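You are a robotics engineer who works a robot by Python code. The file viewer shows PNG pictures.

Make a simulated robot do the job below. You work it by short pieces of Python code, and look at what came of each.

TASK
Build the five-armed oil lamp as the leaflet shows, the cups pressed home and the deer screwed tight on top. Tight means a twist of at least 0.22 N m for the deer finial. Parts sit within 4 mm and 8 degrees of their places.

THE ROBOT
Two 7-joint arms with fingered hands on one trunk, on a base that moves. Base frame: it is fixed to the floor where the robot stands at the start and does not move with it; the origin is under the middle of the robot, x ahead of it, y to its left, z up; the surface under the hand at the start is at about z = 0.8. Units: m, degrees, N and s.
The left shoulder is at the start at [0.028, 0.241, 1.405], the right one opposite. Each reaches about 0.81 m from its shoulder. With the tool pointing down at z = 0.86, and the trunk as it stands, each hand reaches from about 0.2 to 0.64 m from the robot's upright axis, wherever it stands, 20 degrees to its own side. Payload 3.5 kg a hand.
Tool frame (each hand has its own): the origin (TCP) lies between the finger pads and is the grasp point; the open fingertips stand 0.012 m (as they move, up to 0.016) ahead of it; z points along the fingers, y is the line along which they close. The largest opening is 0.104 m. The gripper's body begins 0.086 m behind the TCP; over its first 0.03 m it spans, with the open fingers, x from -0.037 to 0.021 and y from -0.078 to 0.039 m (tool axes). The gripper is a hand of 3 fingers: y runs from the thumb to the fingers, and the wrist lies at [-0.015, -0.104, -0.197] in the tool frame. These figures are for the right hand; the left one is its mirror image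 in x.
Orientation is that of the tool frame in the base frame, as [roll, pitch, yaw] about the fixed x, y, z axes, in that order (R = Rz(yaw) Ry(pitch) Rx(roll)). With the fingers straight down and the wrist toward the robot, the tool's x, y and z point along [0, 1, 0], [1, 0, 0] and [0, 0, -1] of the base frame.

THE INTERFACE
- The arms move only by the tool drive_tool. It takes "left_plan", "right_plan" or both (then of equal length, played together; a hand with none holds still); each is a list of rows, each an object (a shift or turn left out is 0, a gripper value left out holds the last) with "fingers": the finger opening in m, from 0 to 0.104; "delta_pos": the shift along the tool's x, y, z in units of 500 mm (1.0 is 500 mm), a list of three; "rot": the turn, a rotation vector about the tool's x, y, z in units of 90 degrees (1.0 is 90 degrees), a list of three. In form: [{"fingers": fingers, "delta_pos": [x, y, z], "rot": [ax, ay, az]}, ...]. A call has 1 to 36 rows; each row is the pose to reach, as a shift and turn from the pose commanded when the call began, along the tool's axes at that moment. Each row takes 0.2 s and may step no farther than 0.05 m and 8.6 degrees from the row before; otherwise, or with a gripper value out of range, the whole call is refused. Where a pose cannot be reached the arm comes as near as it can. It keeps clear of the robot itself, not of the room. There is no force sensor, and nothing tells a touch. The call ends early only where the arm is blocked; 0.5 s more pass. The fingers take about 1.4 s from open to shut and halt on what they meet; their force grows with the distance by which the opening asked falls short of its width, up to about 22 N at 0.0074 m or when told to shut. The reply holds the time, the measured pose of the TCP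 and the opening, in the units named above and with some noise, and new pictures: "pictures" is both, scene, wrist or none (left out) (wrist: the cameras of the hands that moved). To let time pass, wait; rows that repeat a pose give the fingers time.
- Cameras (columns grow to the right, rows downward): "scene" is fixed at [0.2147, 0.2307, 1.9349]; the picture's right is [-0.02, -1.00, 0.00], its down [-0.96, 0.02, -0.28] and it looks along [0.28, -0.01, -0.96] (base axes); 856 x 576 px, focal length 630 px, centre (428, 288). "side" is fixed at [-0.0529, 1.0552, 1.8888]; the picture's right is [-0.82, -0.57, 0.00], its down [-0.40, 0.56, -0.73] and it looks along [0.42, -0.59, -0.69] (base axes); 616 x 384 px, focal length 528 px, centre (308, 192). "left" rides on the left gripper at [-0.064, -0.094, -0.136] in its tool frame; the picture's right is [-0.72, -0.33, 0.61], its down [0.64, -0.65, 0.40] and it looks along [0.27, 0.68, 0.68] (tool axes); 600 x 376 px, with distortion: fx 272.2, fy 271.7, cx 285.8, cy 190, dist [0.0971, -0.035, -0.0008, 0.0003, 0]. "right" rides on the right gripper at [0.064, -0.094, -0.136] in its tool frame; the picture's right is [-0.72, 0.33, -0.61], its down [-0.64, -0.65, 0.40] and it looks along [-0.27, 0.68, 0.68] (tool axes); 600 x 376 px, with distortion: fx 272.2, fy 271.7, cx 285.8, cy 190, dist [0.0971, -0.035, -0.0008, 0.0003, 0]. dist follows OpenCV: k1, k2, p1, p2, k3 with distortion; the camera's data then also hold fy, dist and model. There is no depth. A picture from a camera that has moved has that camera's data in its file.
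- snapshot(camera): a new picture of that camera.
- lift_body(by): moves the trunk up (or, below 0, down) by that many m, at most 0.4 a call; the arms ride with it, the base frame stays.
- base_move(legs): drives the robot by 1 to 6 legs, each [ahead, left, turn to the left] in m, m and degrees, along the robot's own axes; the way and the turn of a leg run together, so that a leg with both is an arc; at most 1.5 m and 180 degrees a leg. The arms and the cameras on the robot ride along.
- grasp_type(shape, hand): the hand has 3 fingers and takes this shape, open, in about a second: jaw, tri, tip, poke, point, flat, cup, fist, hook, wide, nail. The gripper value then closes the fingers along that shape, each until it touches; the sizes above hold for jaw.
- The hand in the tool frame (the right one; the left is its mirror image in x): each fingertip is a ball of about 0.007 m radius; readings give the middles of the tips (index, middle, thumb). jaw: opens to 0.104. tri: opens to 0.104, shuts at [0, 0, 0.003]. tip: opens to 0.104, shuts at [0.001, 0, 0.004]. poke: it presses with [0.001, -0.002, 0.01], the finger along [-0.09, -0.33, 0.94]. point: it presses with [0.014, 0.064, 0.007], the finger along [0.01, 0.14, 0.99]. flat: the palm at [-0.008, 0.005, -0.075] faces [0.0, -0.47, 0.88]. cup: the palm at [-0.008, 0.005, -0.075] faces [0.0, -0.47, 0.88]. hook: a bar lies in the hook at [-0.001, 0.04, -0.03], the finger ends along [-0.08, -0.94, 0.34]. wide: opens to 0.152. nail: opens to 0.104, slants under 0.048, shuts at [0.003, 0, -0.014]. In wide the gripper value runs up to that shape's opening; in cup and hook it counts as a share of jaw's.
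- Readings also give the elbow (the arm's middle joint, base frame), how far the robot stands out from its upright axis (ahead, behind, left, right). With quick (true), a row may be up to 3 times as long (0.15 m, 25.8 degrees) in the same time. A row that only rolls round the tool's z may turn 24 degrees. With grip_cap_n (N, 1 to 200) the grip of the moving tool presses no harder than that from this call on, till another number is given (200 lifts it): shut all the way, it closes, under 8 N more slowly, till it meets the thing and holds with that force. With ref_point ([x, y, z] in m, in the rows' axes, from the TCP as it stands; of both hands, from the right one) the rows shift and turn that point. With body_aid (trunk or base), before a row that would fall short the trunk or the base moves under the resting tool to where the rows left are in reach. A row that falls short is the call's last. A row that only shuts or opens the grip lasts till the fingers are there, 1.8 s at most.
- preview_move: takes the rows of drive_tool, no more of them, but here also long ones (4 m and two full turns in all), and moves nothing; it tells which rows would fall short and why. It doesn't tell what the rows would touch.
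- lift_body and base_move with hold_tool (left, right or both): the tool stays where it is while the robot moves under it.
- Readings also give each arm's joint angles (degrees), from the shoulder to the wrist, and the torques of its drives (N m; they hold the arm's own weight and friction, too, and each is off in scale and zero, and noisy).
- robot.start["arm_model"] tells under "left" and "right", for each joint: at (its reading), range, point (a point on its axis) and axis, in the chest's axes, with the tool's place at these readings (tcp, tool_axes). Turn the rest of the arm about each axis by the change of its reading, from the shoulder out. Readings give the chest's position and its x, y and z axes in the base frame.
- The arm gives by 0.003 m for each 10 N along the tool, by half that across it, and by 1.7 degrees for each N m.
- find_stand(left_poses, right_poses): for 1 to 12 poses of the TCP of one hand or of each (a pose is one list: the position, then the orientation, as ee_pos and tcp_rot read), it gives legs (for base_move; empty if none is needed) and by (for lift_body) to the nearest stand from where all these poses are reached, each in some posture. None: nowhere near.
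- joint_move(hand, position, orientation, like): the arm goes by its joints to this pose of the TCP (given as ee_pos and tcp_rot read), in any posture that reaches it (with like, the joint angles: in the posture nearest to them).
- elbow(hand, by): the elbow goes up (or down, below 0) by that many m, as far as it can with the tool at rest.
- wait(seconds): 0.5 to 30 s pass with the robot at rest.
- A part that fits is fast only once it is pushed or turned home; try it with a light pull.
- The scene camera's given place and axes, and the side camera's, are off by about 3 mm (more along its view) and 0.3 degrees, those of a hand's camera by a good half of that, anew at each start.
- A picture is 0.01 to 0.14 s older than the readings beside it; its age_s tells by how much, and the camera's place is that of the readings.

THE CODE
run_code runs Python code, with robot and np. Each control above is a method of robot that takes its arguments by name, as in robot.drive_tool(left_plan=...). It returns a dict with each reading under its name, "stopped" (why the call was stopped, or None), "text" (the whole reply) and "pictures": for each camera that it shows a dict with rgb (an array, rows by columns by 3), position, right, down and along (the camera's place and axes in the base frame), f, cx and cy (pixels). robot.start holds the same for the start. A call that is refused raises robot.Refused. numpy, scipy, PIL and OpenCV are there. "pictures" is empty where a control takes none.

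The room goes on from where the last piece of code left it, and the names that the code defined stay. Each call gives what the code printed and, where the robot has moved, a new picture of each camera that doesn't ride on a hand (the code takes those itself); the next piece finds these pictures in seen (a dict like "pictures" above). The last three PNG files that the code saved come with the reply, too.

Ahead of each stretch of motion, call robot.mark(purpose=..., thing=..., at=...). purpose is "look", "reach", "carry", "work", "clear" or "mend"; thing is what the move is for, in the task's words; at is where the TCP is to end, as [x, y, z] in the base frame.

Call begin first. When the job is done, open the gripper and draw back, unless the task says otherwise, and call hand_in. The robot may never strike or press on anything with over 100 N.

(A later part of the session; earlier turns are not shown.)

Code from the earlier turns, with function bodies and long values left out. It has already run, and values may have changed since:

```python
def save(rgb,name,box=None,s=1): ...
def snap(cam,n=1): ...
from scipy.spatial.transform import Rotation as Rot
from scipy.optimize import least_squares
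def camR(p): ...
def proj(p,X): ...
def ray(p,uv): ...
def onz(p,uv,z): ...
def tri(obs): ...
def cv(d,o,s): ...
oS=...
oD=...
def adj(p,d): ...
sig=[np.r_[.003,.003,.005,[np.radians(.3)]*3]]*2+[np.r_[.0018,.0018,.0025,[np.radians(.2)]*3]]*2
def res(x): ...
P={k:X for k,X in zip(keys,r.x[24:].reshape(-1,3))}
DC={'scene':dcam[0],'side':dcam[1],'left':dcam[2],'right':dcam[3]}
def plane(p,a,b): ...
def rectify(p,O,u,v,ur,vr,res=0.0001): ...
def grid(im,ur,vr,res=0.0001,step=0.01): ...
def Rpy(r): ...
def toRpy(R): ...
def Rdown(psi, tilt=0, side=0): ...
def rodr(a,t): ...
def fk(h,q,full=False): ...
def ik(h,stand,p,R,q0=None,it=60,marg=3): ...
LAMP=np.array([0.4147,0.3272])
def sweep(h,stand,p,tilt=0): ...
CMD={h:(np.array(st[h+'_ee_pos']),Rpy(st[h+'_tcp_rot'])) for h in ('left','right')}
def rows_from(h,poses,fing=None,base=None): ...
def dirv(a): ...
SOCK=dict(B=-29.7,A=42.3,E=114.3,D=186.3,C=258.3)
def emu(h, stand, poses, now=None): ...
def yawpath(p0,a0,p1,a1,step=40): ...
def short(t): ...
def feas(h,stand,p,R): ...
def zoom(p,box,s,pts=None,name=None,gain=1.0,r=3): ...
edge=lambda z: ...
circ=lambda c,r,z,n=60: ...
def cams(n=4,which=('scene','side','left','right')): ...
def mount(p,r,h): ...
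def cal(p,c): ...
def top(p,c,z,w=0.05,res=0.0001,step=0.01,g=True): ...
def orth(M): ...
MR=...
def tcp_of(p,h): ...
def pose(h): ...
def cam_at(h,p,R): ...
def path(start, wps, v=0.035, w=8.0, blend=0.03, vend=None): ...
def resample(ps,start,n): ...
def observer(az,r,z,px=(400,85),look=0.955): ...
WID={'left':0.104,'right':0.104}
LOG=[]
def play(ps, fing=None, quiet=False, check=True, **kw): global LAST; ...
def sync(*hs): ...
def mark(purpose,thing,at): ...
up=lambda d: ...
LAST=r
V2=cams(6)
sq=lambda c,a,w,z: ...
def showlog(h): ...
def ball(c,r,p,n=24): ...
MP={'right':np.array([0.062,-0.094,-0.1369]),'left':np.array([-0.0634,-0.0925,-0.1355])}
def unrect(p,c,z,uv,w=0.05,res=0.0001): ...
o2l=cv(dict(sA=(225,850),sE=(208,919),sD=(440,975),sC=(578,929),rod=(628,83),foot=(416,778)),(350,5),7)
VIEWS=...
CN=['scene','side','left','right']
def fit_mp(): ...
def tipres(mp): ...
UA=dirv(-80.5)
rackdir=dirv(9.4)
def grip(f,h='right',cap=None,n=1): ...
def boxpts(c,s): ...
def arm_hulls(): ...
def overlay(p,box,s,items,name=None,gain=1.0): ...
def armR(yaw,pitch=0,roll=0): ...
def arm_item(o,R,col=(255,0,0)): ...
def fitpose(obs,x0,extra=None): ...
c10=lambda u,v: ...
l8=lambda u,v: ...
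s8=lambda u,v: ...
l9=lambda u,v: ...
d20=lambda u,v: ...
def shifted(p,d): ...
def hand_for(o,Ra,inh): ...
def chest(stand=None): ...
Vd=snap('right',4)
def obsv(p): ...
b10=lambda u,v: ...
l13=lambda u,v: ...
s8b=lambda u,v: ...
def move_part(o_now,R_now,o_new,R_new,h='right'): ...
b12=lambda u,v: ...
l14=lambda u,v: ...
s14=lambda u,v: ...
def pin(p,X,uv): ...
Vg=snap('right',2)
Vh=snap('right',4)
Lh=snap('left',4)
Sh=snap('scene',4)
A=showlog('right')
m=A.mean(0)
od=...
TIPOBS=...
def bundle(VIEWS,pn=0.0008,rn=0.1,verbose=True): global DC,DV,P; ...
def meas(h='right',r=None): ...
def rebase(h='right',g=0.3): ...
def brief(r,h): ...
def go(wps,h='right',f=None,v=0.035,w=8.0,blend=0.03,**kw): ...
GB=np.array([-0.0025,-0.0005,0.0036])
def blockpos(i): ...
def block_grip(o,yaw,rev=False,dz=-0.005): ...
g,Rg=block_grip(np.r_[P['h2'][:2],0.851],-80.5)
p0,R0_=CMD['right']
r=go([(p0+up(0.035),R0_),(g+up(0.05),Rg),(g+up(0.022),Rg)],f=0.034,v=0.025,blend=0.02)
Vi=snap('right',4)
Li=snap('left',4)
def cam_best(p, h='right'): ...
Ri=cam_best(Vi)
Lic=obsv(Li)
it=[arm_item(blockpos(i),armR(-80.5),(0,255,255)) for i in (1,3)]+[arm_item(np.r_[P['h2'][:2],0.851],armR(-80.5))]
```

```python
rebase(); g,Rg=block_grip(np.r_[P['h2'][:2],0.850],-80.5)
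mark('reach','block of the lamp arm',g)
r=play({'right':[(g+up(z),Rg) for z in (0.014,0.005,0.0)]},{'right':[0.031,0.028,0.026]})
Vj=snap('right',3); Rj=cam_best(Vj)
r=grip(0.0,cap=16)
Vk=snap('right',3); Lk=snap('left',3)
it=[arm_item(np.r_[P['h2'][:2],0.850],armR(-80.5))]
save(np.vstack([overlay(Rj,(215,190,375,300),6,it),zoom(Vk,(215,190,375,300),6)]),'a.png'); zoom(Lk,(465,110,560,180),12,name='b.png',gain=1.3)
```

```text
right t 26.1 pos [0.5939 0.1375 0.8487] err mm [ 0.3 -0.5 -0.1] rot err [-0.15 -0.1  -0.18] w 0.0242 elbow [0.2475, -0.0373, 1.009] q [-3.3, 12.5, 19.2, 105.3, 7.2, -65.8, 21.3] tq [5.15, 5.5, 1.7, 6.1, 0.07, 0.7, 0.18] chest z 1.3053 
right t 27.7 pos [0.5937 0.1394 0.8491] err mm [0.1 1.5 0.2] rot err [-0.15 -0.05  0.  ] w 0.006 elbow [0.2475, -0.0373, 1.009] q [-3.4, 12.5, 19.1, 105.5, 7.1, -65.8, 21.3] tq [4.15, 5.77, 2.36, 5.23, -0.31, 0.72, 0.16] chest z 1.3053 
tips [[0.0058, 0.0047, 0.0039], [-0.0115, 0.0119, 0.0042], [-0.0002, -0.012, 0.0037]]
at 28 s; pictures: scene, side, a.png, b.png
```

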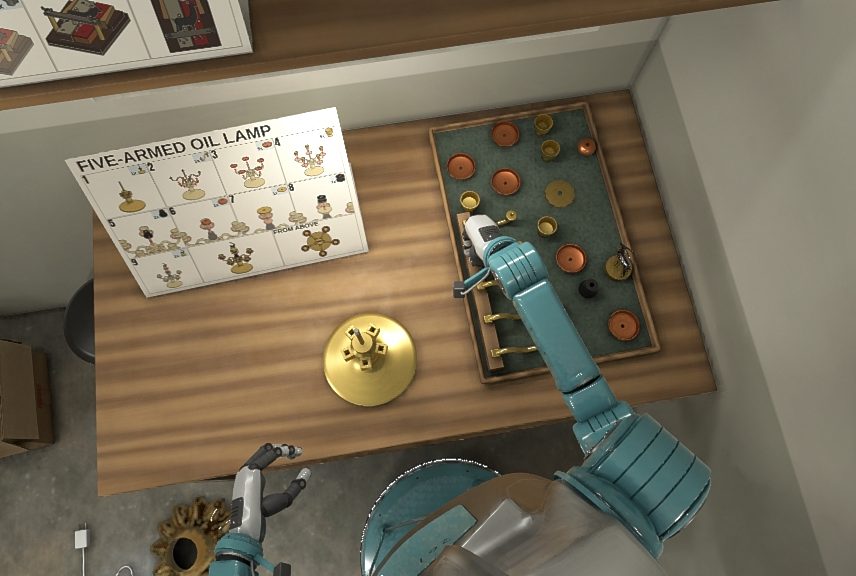

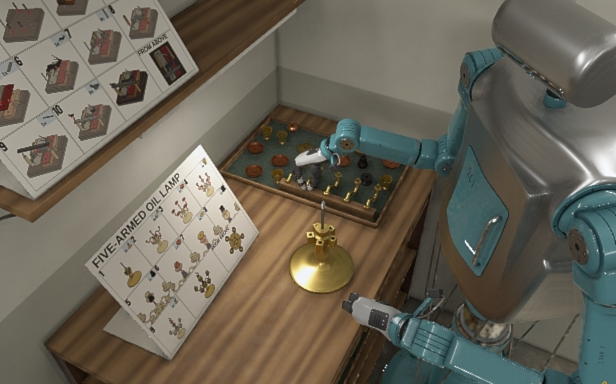

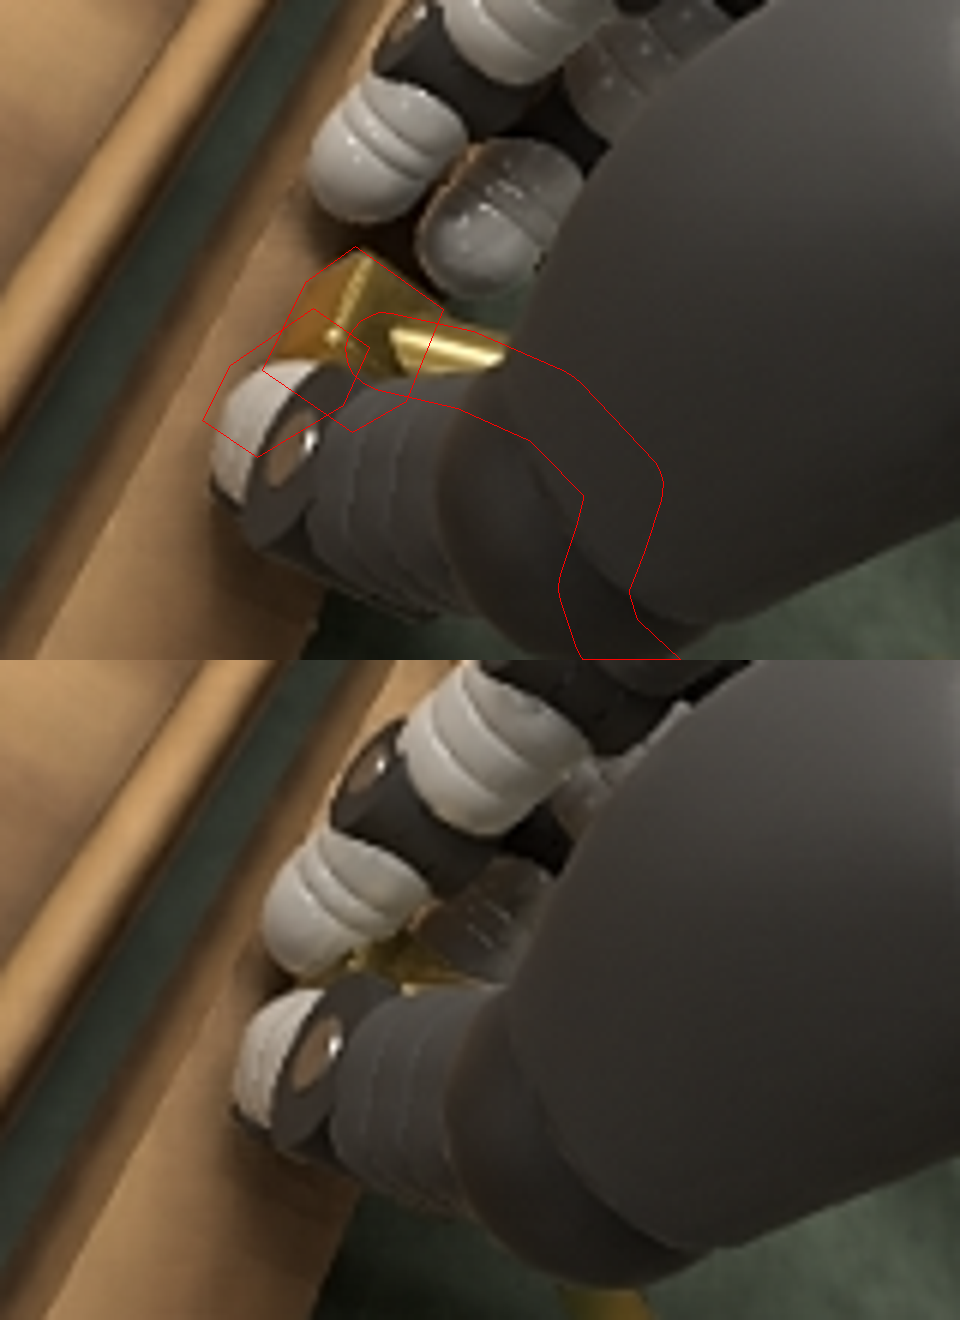

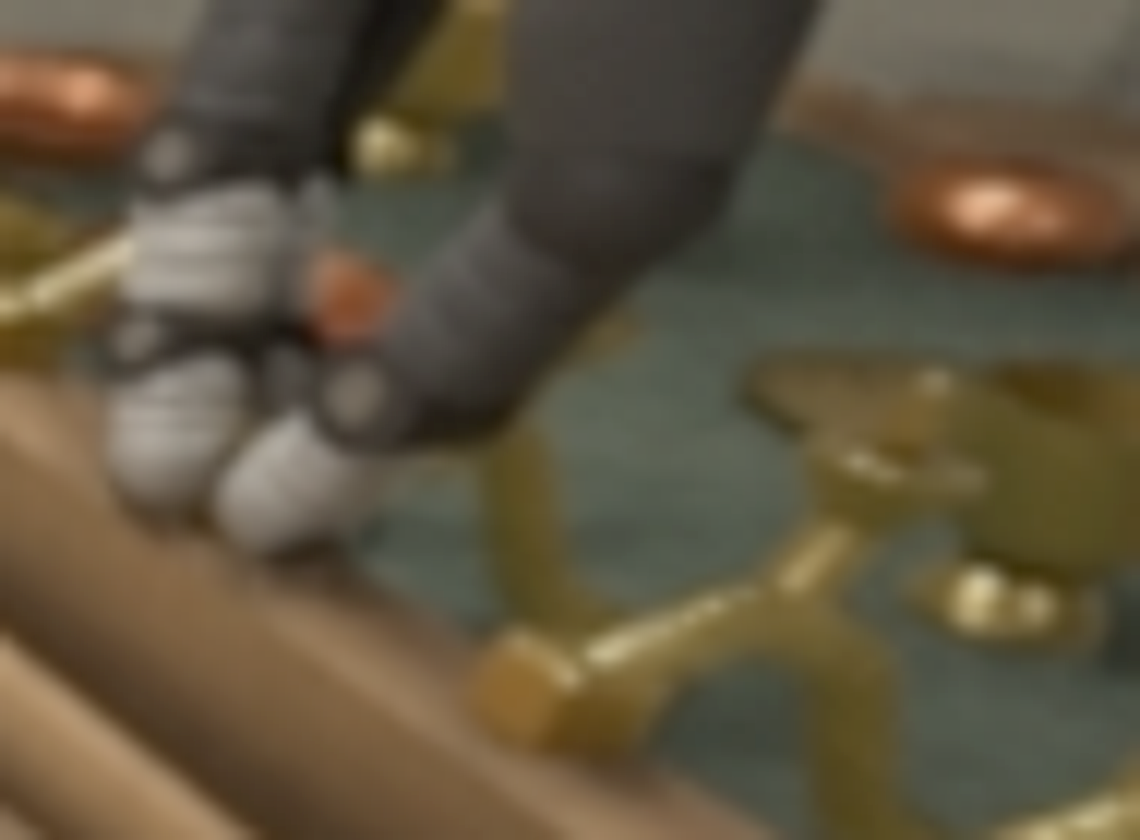

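```python
p0,R0_=CMD['right']
mark('mend','block of the lamp arm, two-finger pinch',p0+up(0.028))
r=play({'right':[(p0,R0_)]},{'right':[0.03]},check=False,quiet=True)
r=play({'right':[(p0+up(z)+0.002*UA*z/0.028,R0_) for z in (0.008,0.02,0.028)]})
r=robot.grasp_type(shape='tip',hand='right'); LAST=r; WID['right']=0.104; print(r['text'])
Vl=snap('right',3); Ll=snap('left',3)
save(Vl['rgb'],'a.png',s=2.2); zoom(Ll,(450,20,600,200),6,name='b.png',gain=1.3)
```

```text
right t 30.7 pos [0.5941 0.1359 0.8769] err mm [ 0.2 -0.1  0.1] rot err [-0.1  -0.08 -0.14] w 0.0295 elbow [0.2548, -0.0424, 1.0105] q [-3.0, 13.6, 20.1, 110.0, 8.3, -71.1, 21.4] tq [5.21, 5.7, 1.68, 5.83, 0.12, 0.59, 0.15] chest z 1.3053 
time: 31.6
left_ee_pos: [0.2297, 0.4294, 0.9183]
left_tcp_rot: [166.7, 44.8, 108.2]
left_width: 0.0172
left_shape: jaw
left_fingertips: [[-0.0056, 0.0174, 0.0037], [0.0112, 0.017, 0.0038], [0.0015, -0.0181, 0.0032]]
left_joint angles: [-6.4, 26.6, -25.8, 116.9, 51.0, -38.3, 15.9]
left_joint torques: [3.84, 1.95, 1.82, 5.15, 0.32, 0.61, -0.04]
left_elbow: [-0.2244, 0.4507, 1.0255]
right_ee_pos: [0.5935, 0.1359, 0.8761]
right_tcp_rot: [179.9, -5.9, 99.3]
right_width: 0.0911
right_shape: tip
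right_fingertips: [[0.0002, 0.0581, 0.0021], [-0.0085, -0.0037, -0.043], [-0.0004, -0.0578, 0.0019]]
right_joint angles: [-3.0, 13.6, 20.1, 110.0, 8.3, -71.0, 21.4]
right_joint torques: [4.71, 5.23, 1.68, 5.74, 0.07, 0.66, 0.17]
right_elbow: [0.256, -0.042, 1.0114]
trunk travel left (down, up): [-0.399, 0.355]
robot x, y, heading: [0.0061, 0.1708, 42.8]
stands out: [0.466, 0.24, 0.435, 0.473]
chest position: [0.0256, 0.1861, 1.3053]
chest axes: [[0.7311, 0.6795, -0.0619], [-0.6808, 0.7325, 0.0], [0.0454, 0.0422, 0.9981]]
at 35 s; pictures: scene, side, a.png, b.png
```

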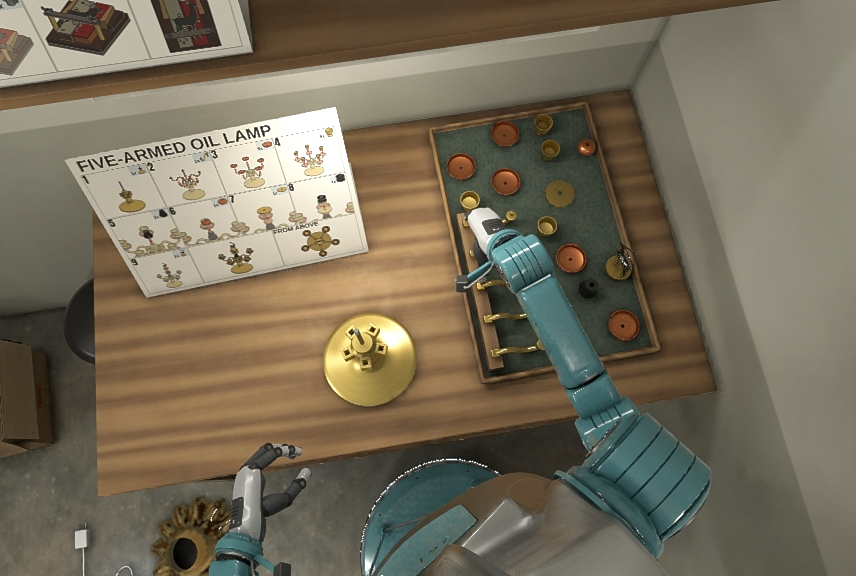

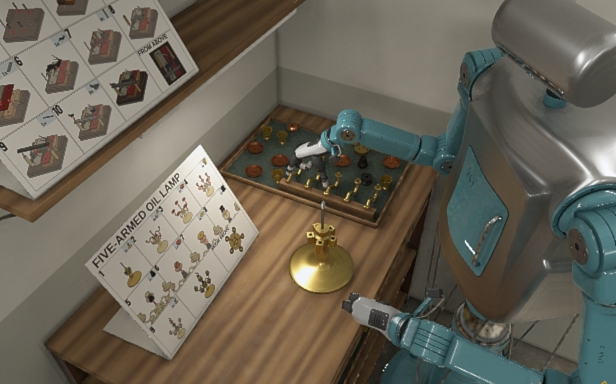

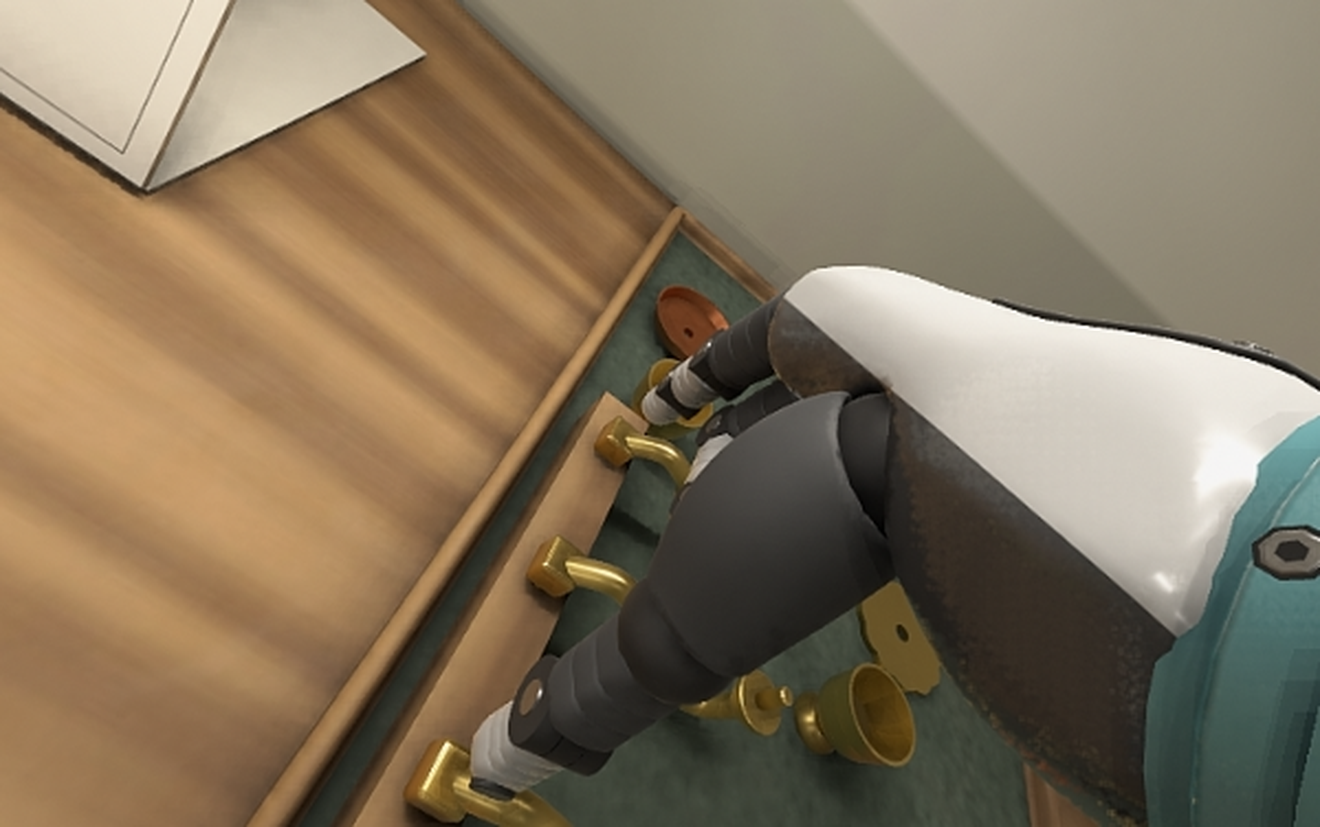

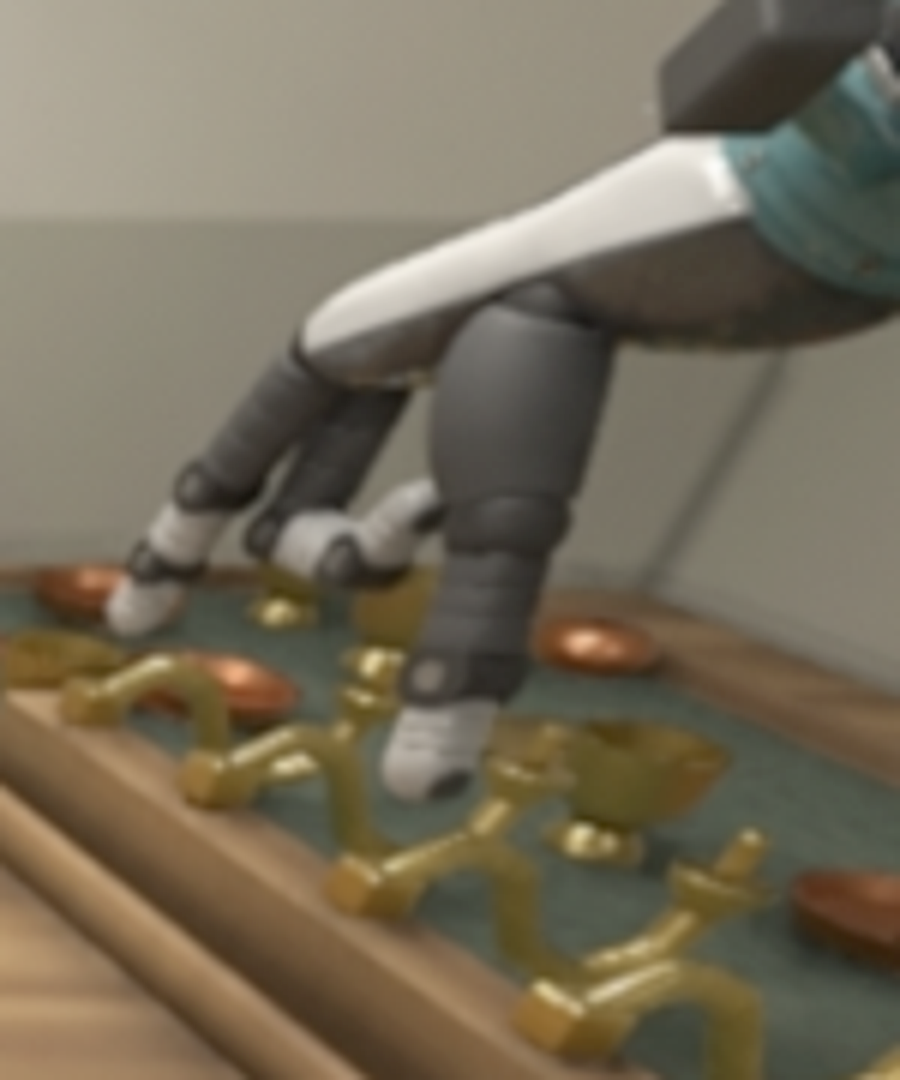

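```python
GT=np.array([0.0005,0.0,0.0036])
def block_grip(o,yaw,rev=False,dz=-0.005,du=0.001):
    R=Rdown(yaw+270,0,-10) if rev else Rdown(yaw+90,0,6)
    return o+up(dz)+du*dirv(yaw)-R@GT,R
g,Rg=block_grip(np.r_[P['h2'][:2],0.8495],-80.5,du=0.0015)
mark('reach','block of the lamp arm',g)
r=play({'right':[(g+up(z),Rg) for z in (0.027,0.025,0.022,0.018,0.012,0.005,0.0)]},{'right':[0.088,0.073,0.058,0.045,0.035,0.029,0.026]}); print(r['right_fingertips'])
Vj=snap('right',3); Rj=cam_best(Vj)
r=grip(0.0,cap=22)
Vk=snap('right',3); Lk=snap('left',3)
it=[arm_item(np.r_[P['h2'][:2],0.8495],armR(-80.5))]
save(np.vstack([overlay(Rj,(215,190,375,300),6,it),zoom(Vk,(215,190,375,300),6)]),'a.png'); zoom(Lk,(465,110,560,180),12,name='b.png',gain=1.3)
```

```text
right t 38.3 pos [0.5951 0.1317 0.8481] err mm [ 1.2 -1.7  0.1] rot err [-0.24 -0.01 -0.09] w 0.0256 elbow [0.2475, -0.0427, 1.0111] q [-4.0, 12.9, 19.9, 105.4, 8.0, -65.4, 20.8] tq [4.89, 4.94, 1.56, 5.7, 0.08, 0.7, 0.17] chest z 1.3053 
[[0.0015, 0.0133, 0.0025], [-0.0085, -0.0045, -0.0488], [0.0013, -0.0142, 0.001]]
right t 39.8 pos [0.594  0.1307 0.8483] err mm [ 0.1 -2.8  0.2] rot err [-0.22 -0.   -0.19] w 0.0185 elbow [0.2475, -0.0427, 1.0111] q [-4.0, 12.8, 19.9, 105.5, 7.9, -65.4, 20.9] tq [5.42, 5.19, 1.83, 6.43, -0.02, 1.19, 0.21] chest z 1.3053 
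tips [[0.0079, 0.0098, 0.0016], [-0.0091, -0.0048, -0.0555], [0.001, -0.0117, 0.0024]]
at 40 s; pictures: scene, side, a.png, b.png
```

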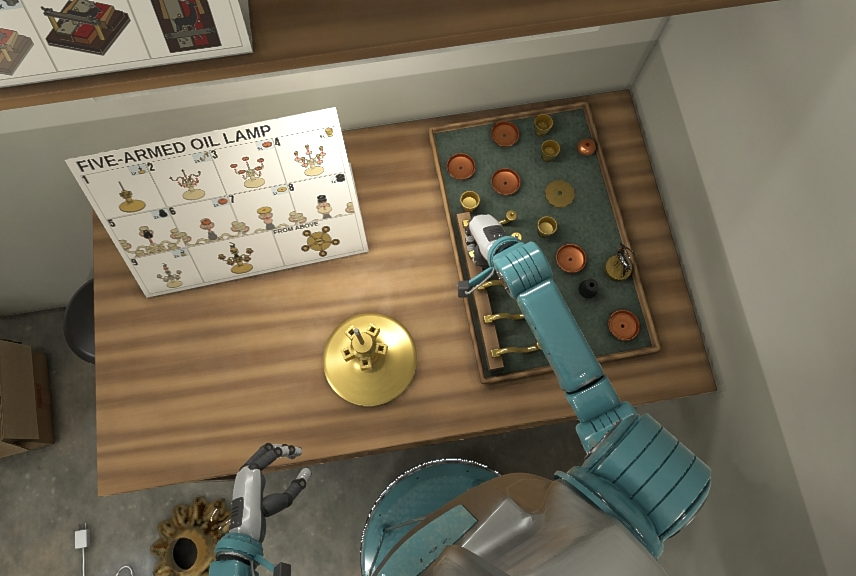

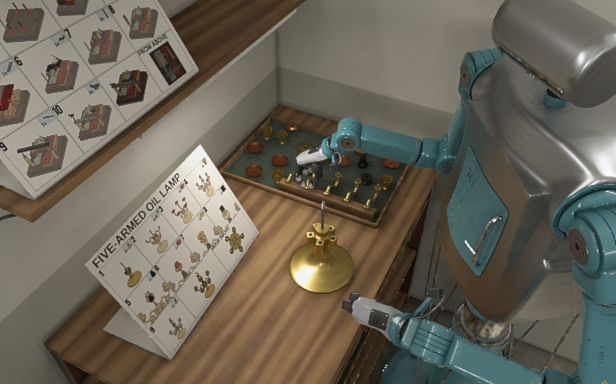

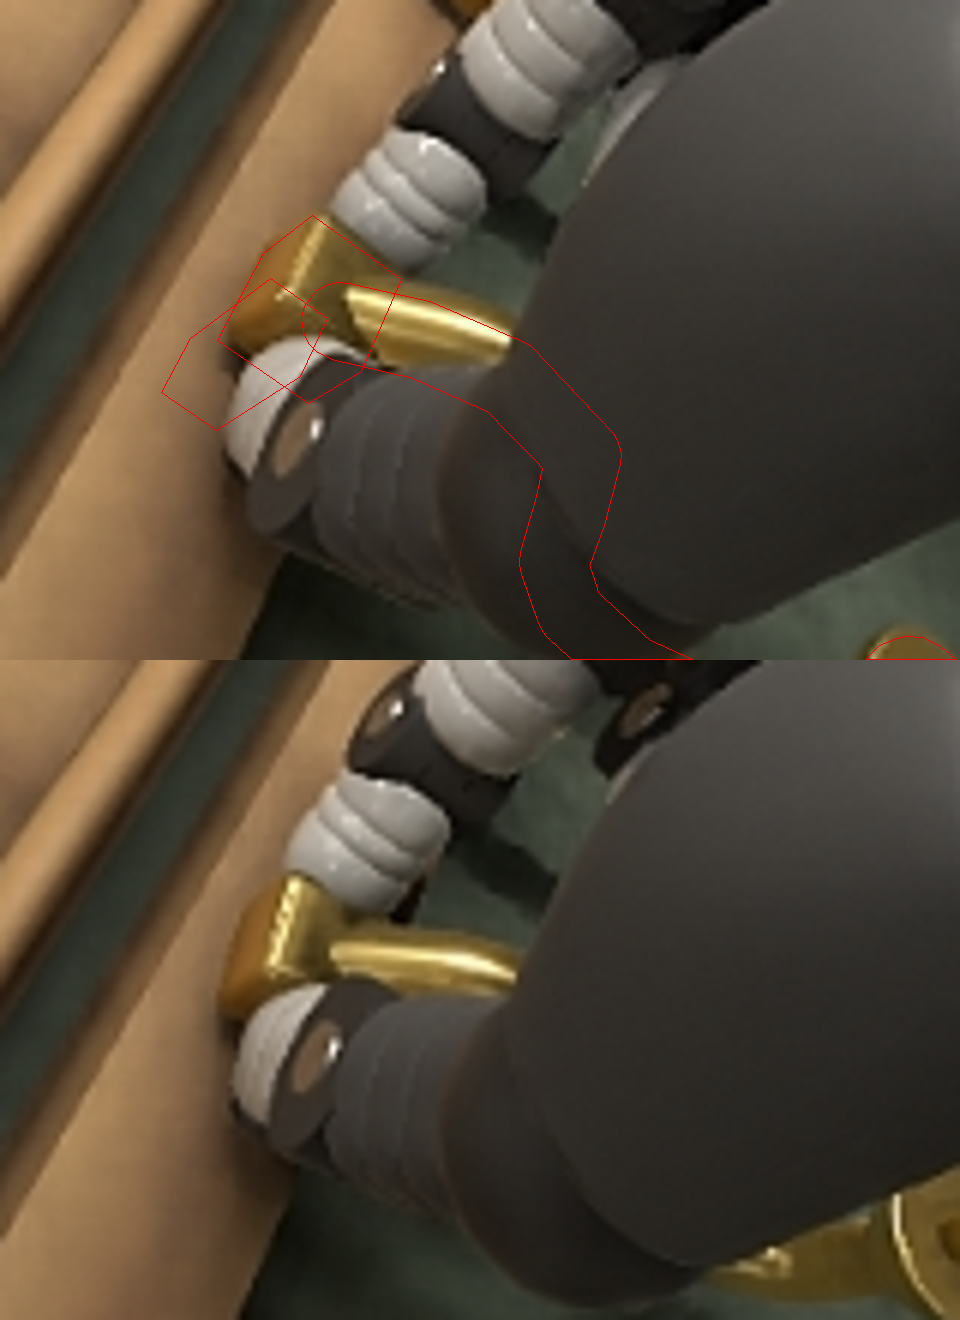

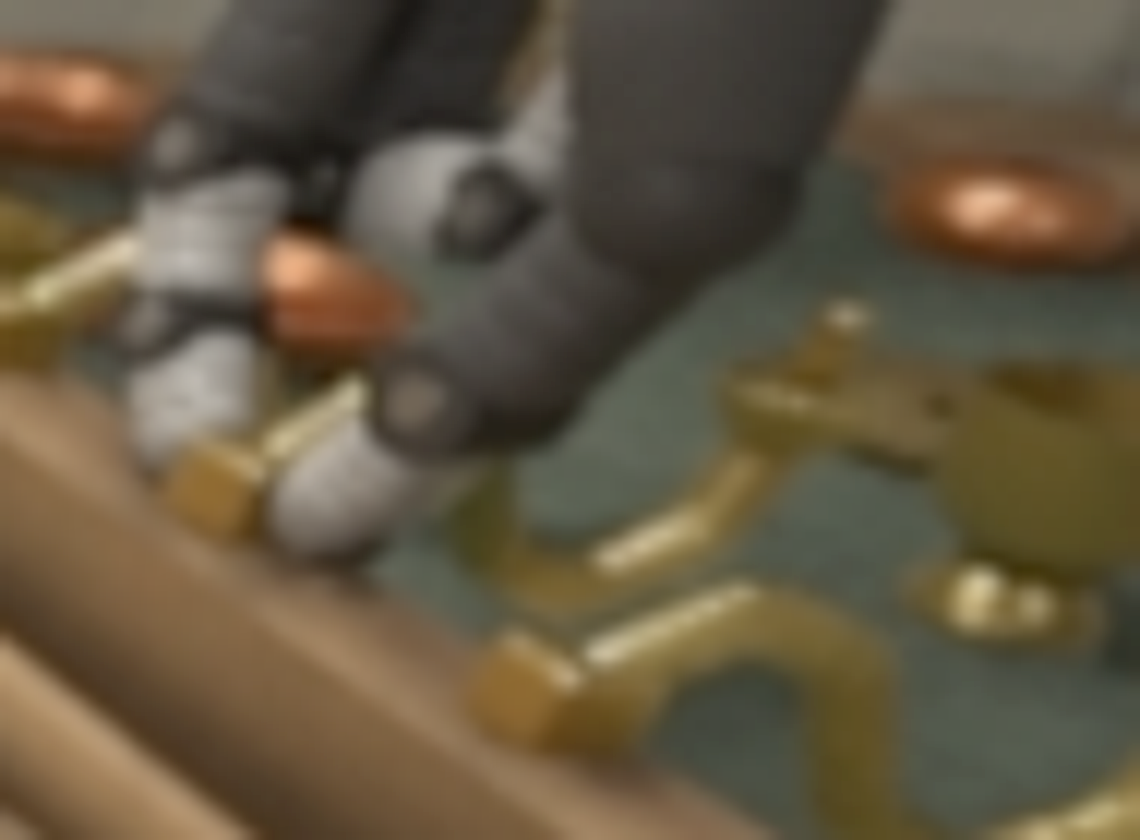

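```python
p0,R0_=CMD['right']; sh=np.array([0.0003,-0.0015,0])
mark('carry','lamp arm',p0+up(0.013))
r=play({'right':[(p0+up(z)+sh*k,R0_) for z,k in ((0.002,.6),(0.006,1),(0.010,1),(0.013,1))]}); print(r['right_fingertips'])
Vm=snap('right',3); Lm=snap('left',3)
save(np.vstack([zoom(Vk,(215,200,395,320),5.5),zoom(Vm,(215,200,395,320),5.5)]),'a.png'); save(np.vstack([zoom(Lk,(465,115,560,170),12,gain=1.3),zoom(Lm,(465,115,560,170),12,gain=1.3)]),'b.png')
```

```text
right t 41.0 pos [0.5942 0.1312 0.8607] err mm [ 0.1 -0.7 -0.3] rot err [-0.22 -0.   -0.12] w 0.0165 elbow [0.2501, -0.0423, 1.0137] q [-3.8, 13.2, 20.2, 107.5, 8.4, -67.7, 20.9] tq [6.27, 5.98, 1.46, 7.07, 0.22, 1.12, 0.27] chest z 1.3053 
[[0.003, 0.011, 0.003], [-0.0084, -0.0021, -0.0586], [0.0026, -0.011, 0.002]]
at 41 s; pictures: scene, side, a.png, b.png
```

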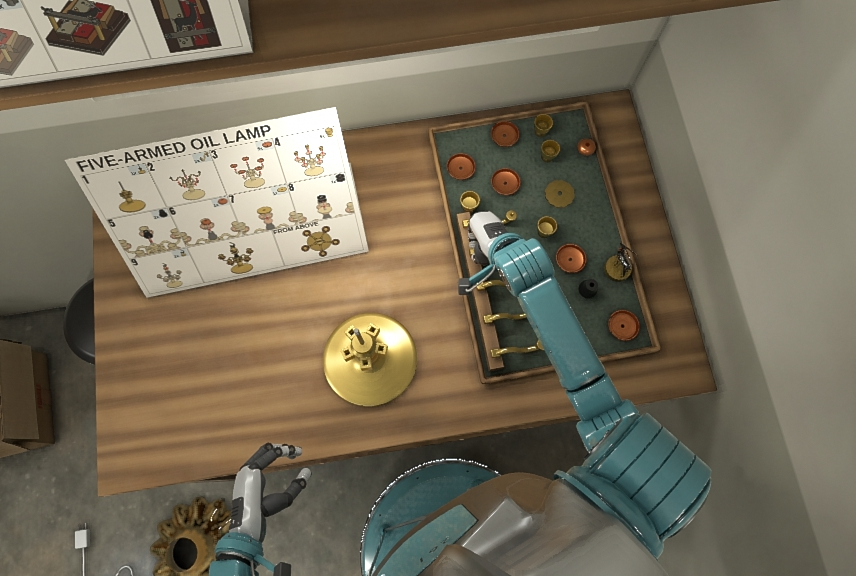

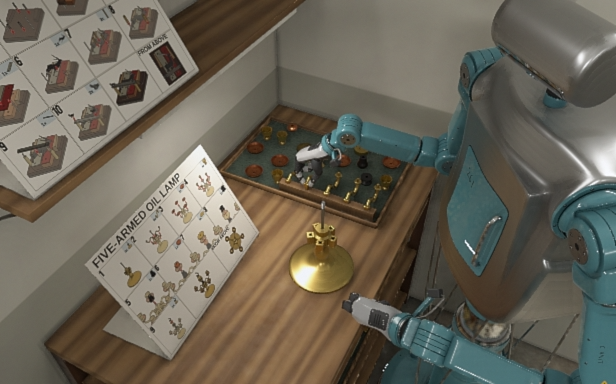

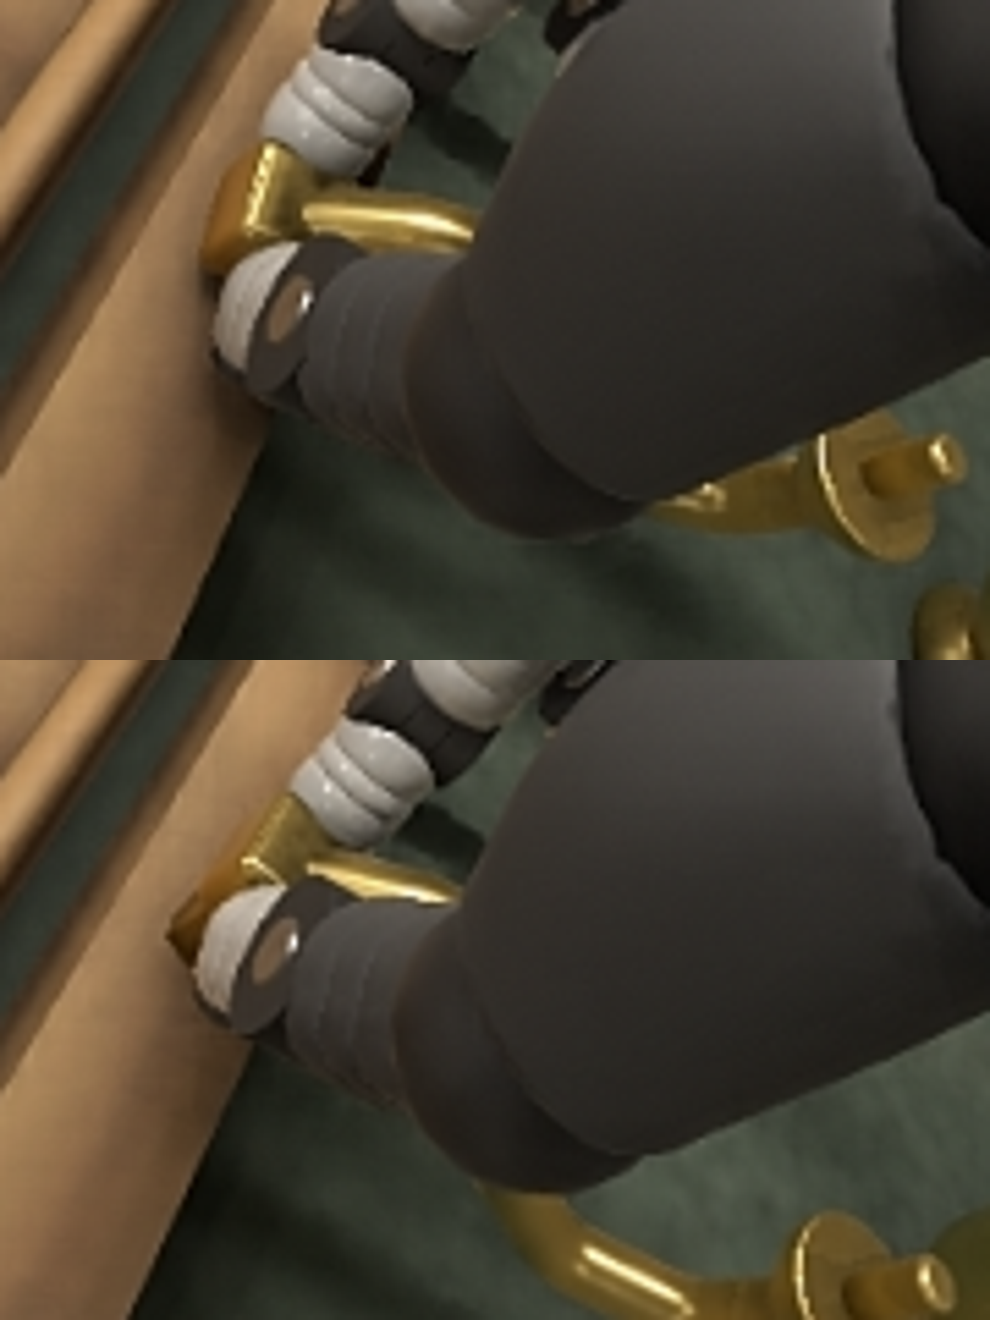

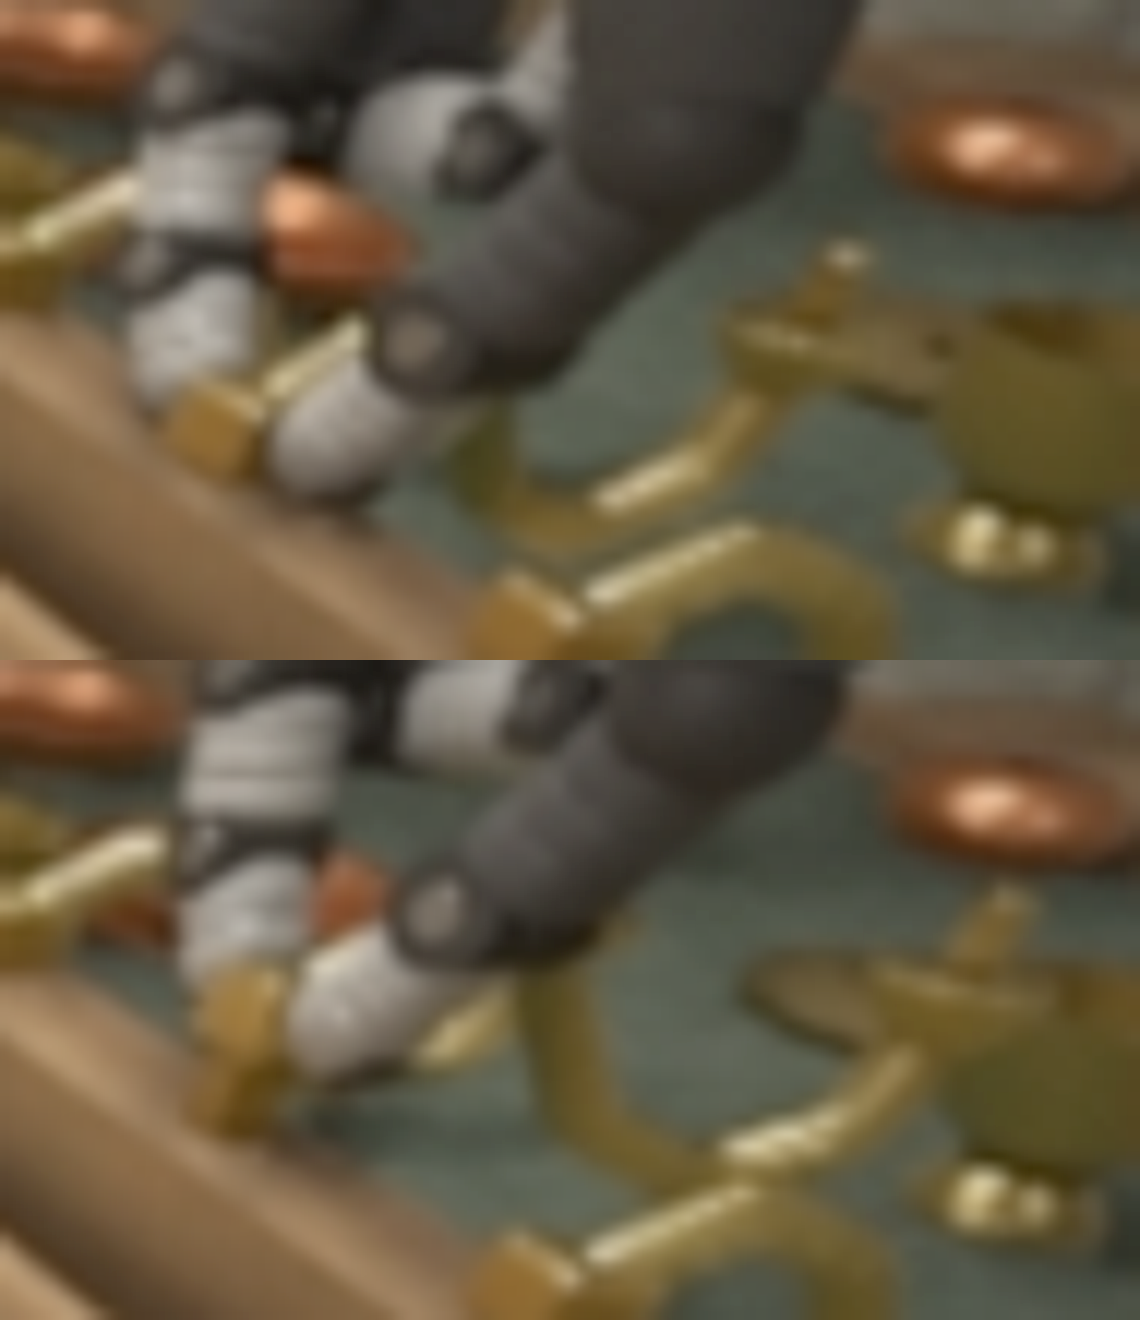

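```python
p0,R0_=CMD['right']
mark('carry','lamp arm',p0+up(0.012))
r=play({'right':[(p0+up(z),R0_) for z in (0.003,0.006,0.009,0.012)]}); print(r['right_fingertips'])
Vn=snap('right',3); Ln=snap('left',3)
save(np.vstack([zoom(Vm,(215,200,405,340),4.5),zoom(Vn,(215,200,405,340),4.5)]),'a.png'); save(np.vstack([zoom(Lm,(465,110,565,165),12,gain=1.3),zoom(Ln,(465,110,565,165),12,gain=1.3)]),'b.png')
```

```text
right t 42.2 pos [0.5952 0.1326 0.8733] err mm [1.  0.6 0.3] rot err [-0.17 -0.01 -0.09] w 0.0149 elbow [0.2521, -0.0434, 1.0149] q [-3.5, 13.7, 20.5, 109.7, 8.8, -70.4, 21.1] tq [4.93, 5.41, 1.69, 6.12, 0.08, 0.74, 0.18] chest z 1.3053 
[[0.0017, 0.0098, 0.0017], [-0.0084, -0.0021, -0.0586], [0.0068, -0.0065, 0.0002]]
at 42 s; pictures: scene, side, a.png, b.png
```

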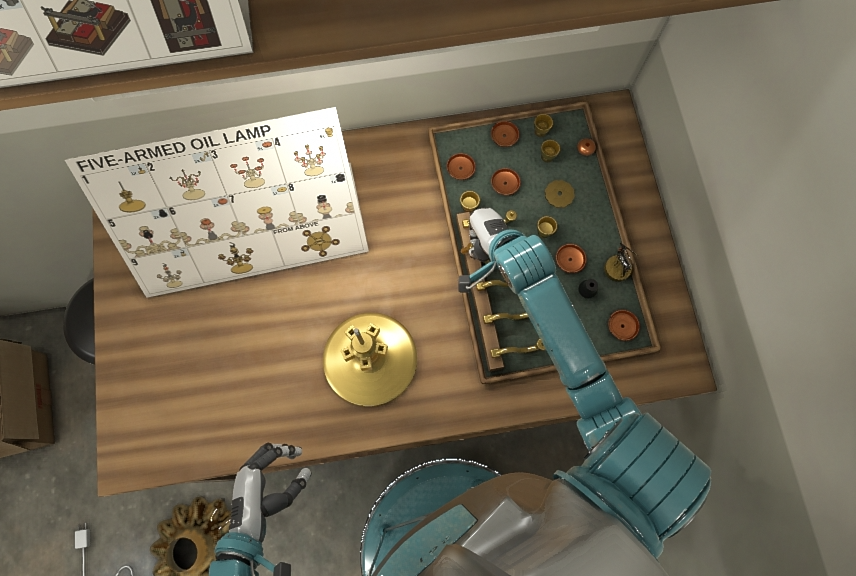

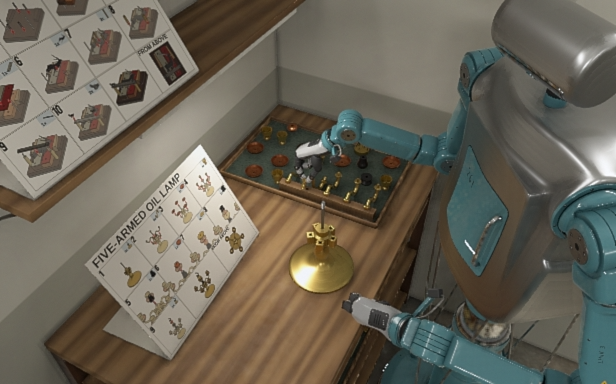

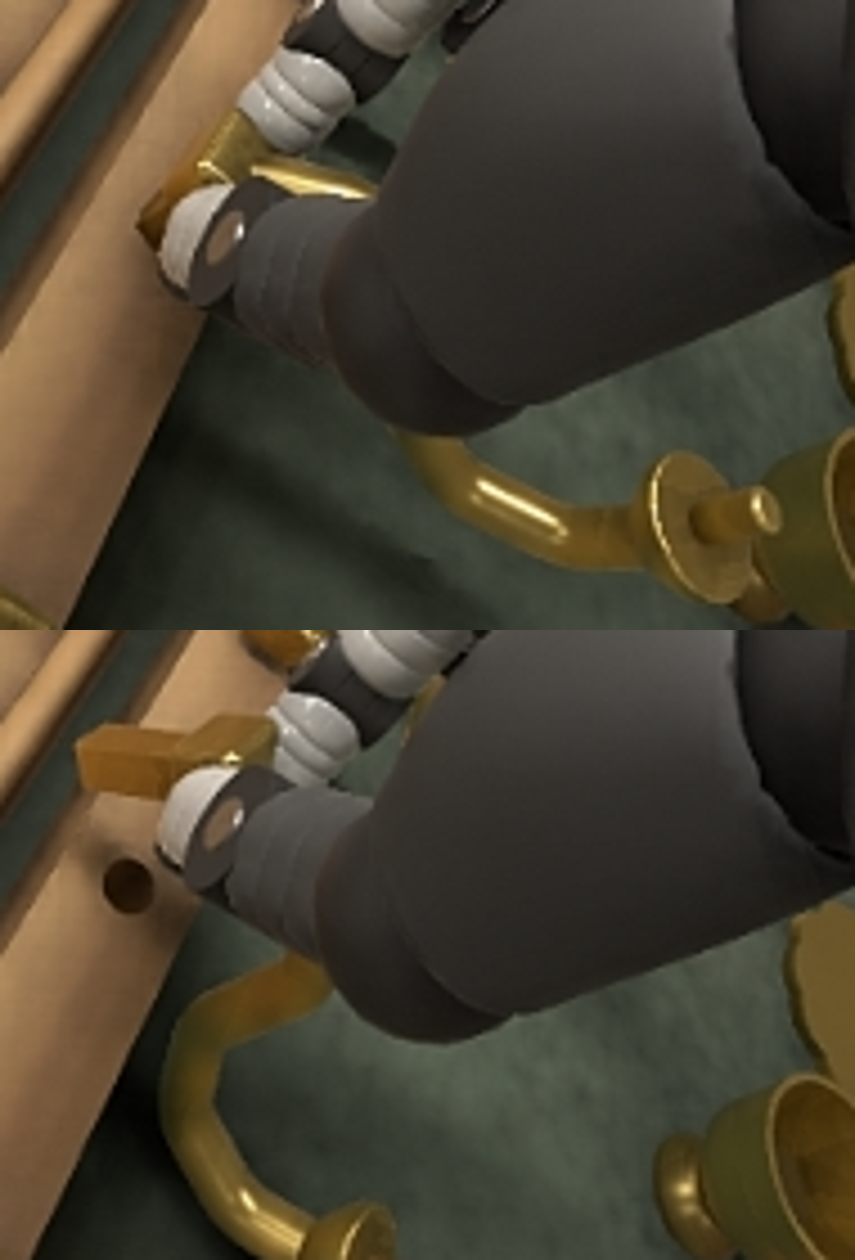

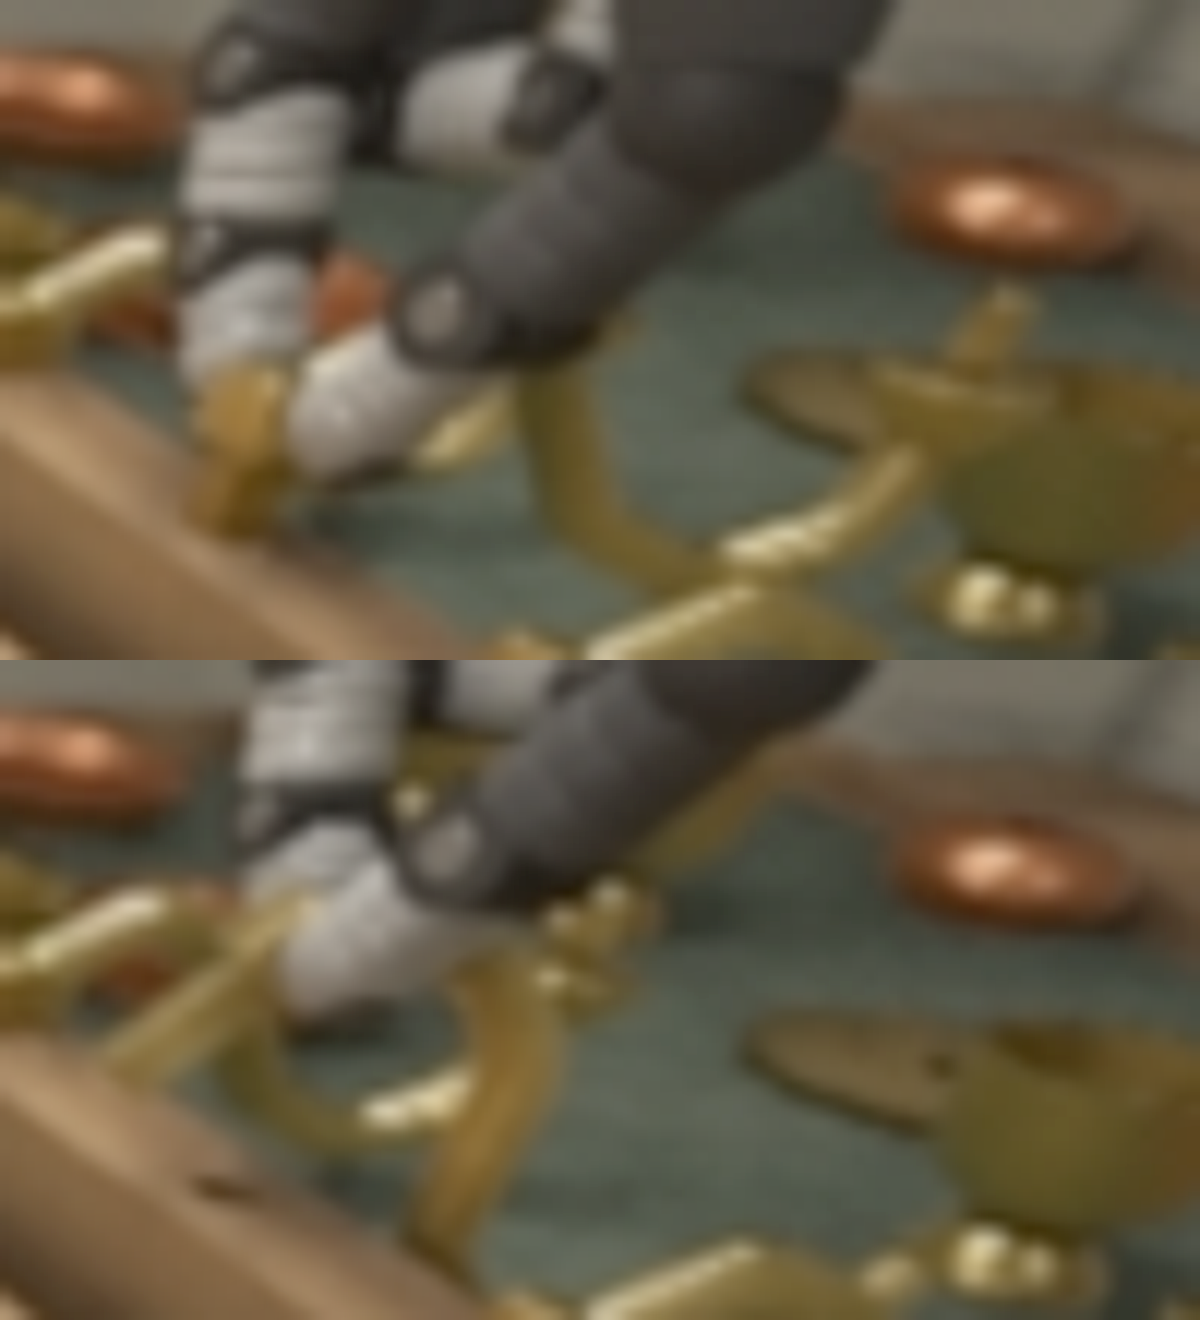

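```python
Sn=snap('scene',4); Dn=snap('side',4)
Rn=pin(cam_best(Vn),P['h2'],np.array((215+129/4.5,200+(886-630)/4.5))); Lnc=obsv(Ln)
zoom(Rn,(215,200,345,376),7,name='a.png',gain=1.4); zoom(Lnc,(465,115,545,185),14,name='b.png',gain=1.4); zoom(Dn,(285,145,345,200),18,name='c.png',gain=1.4)
```

```text
at 42 s; pictures: a.png, b.png, c.png
```

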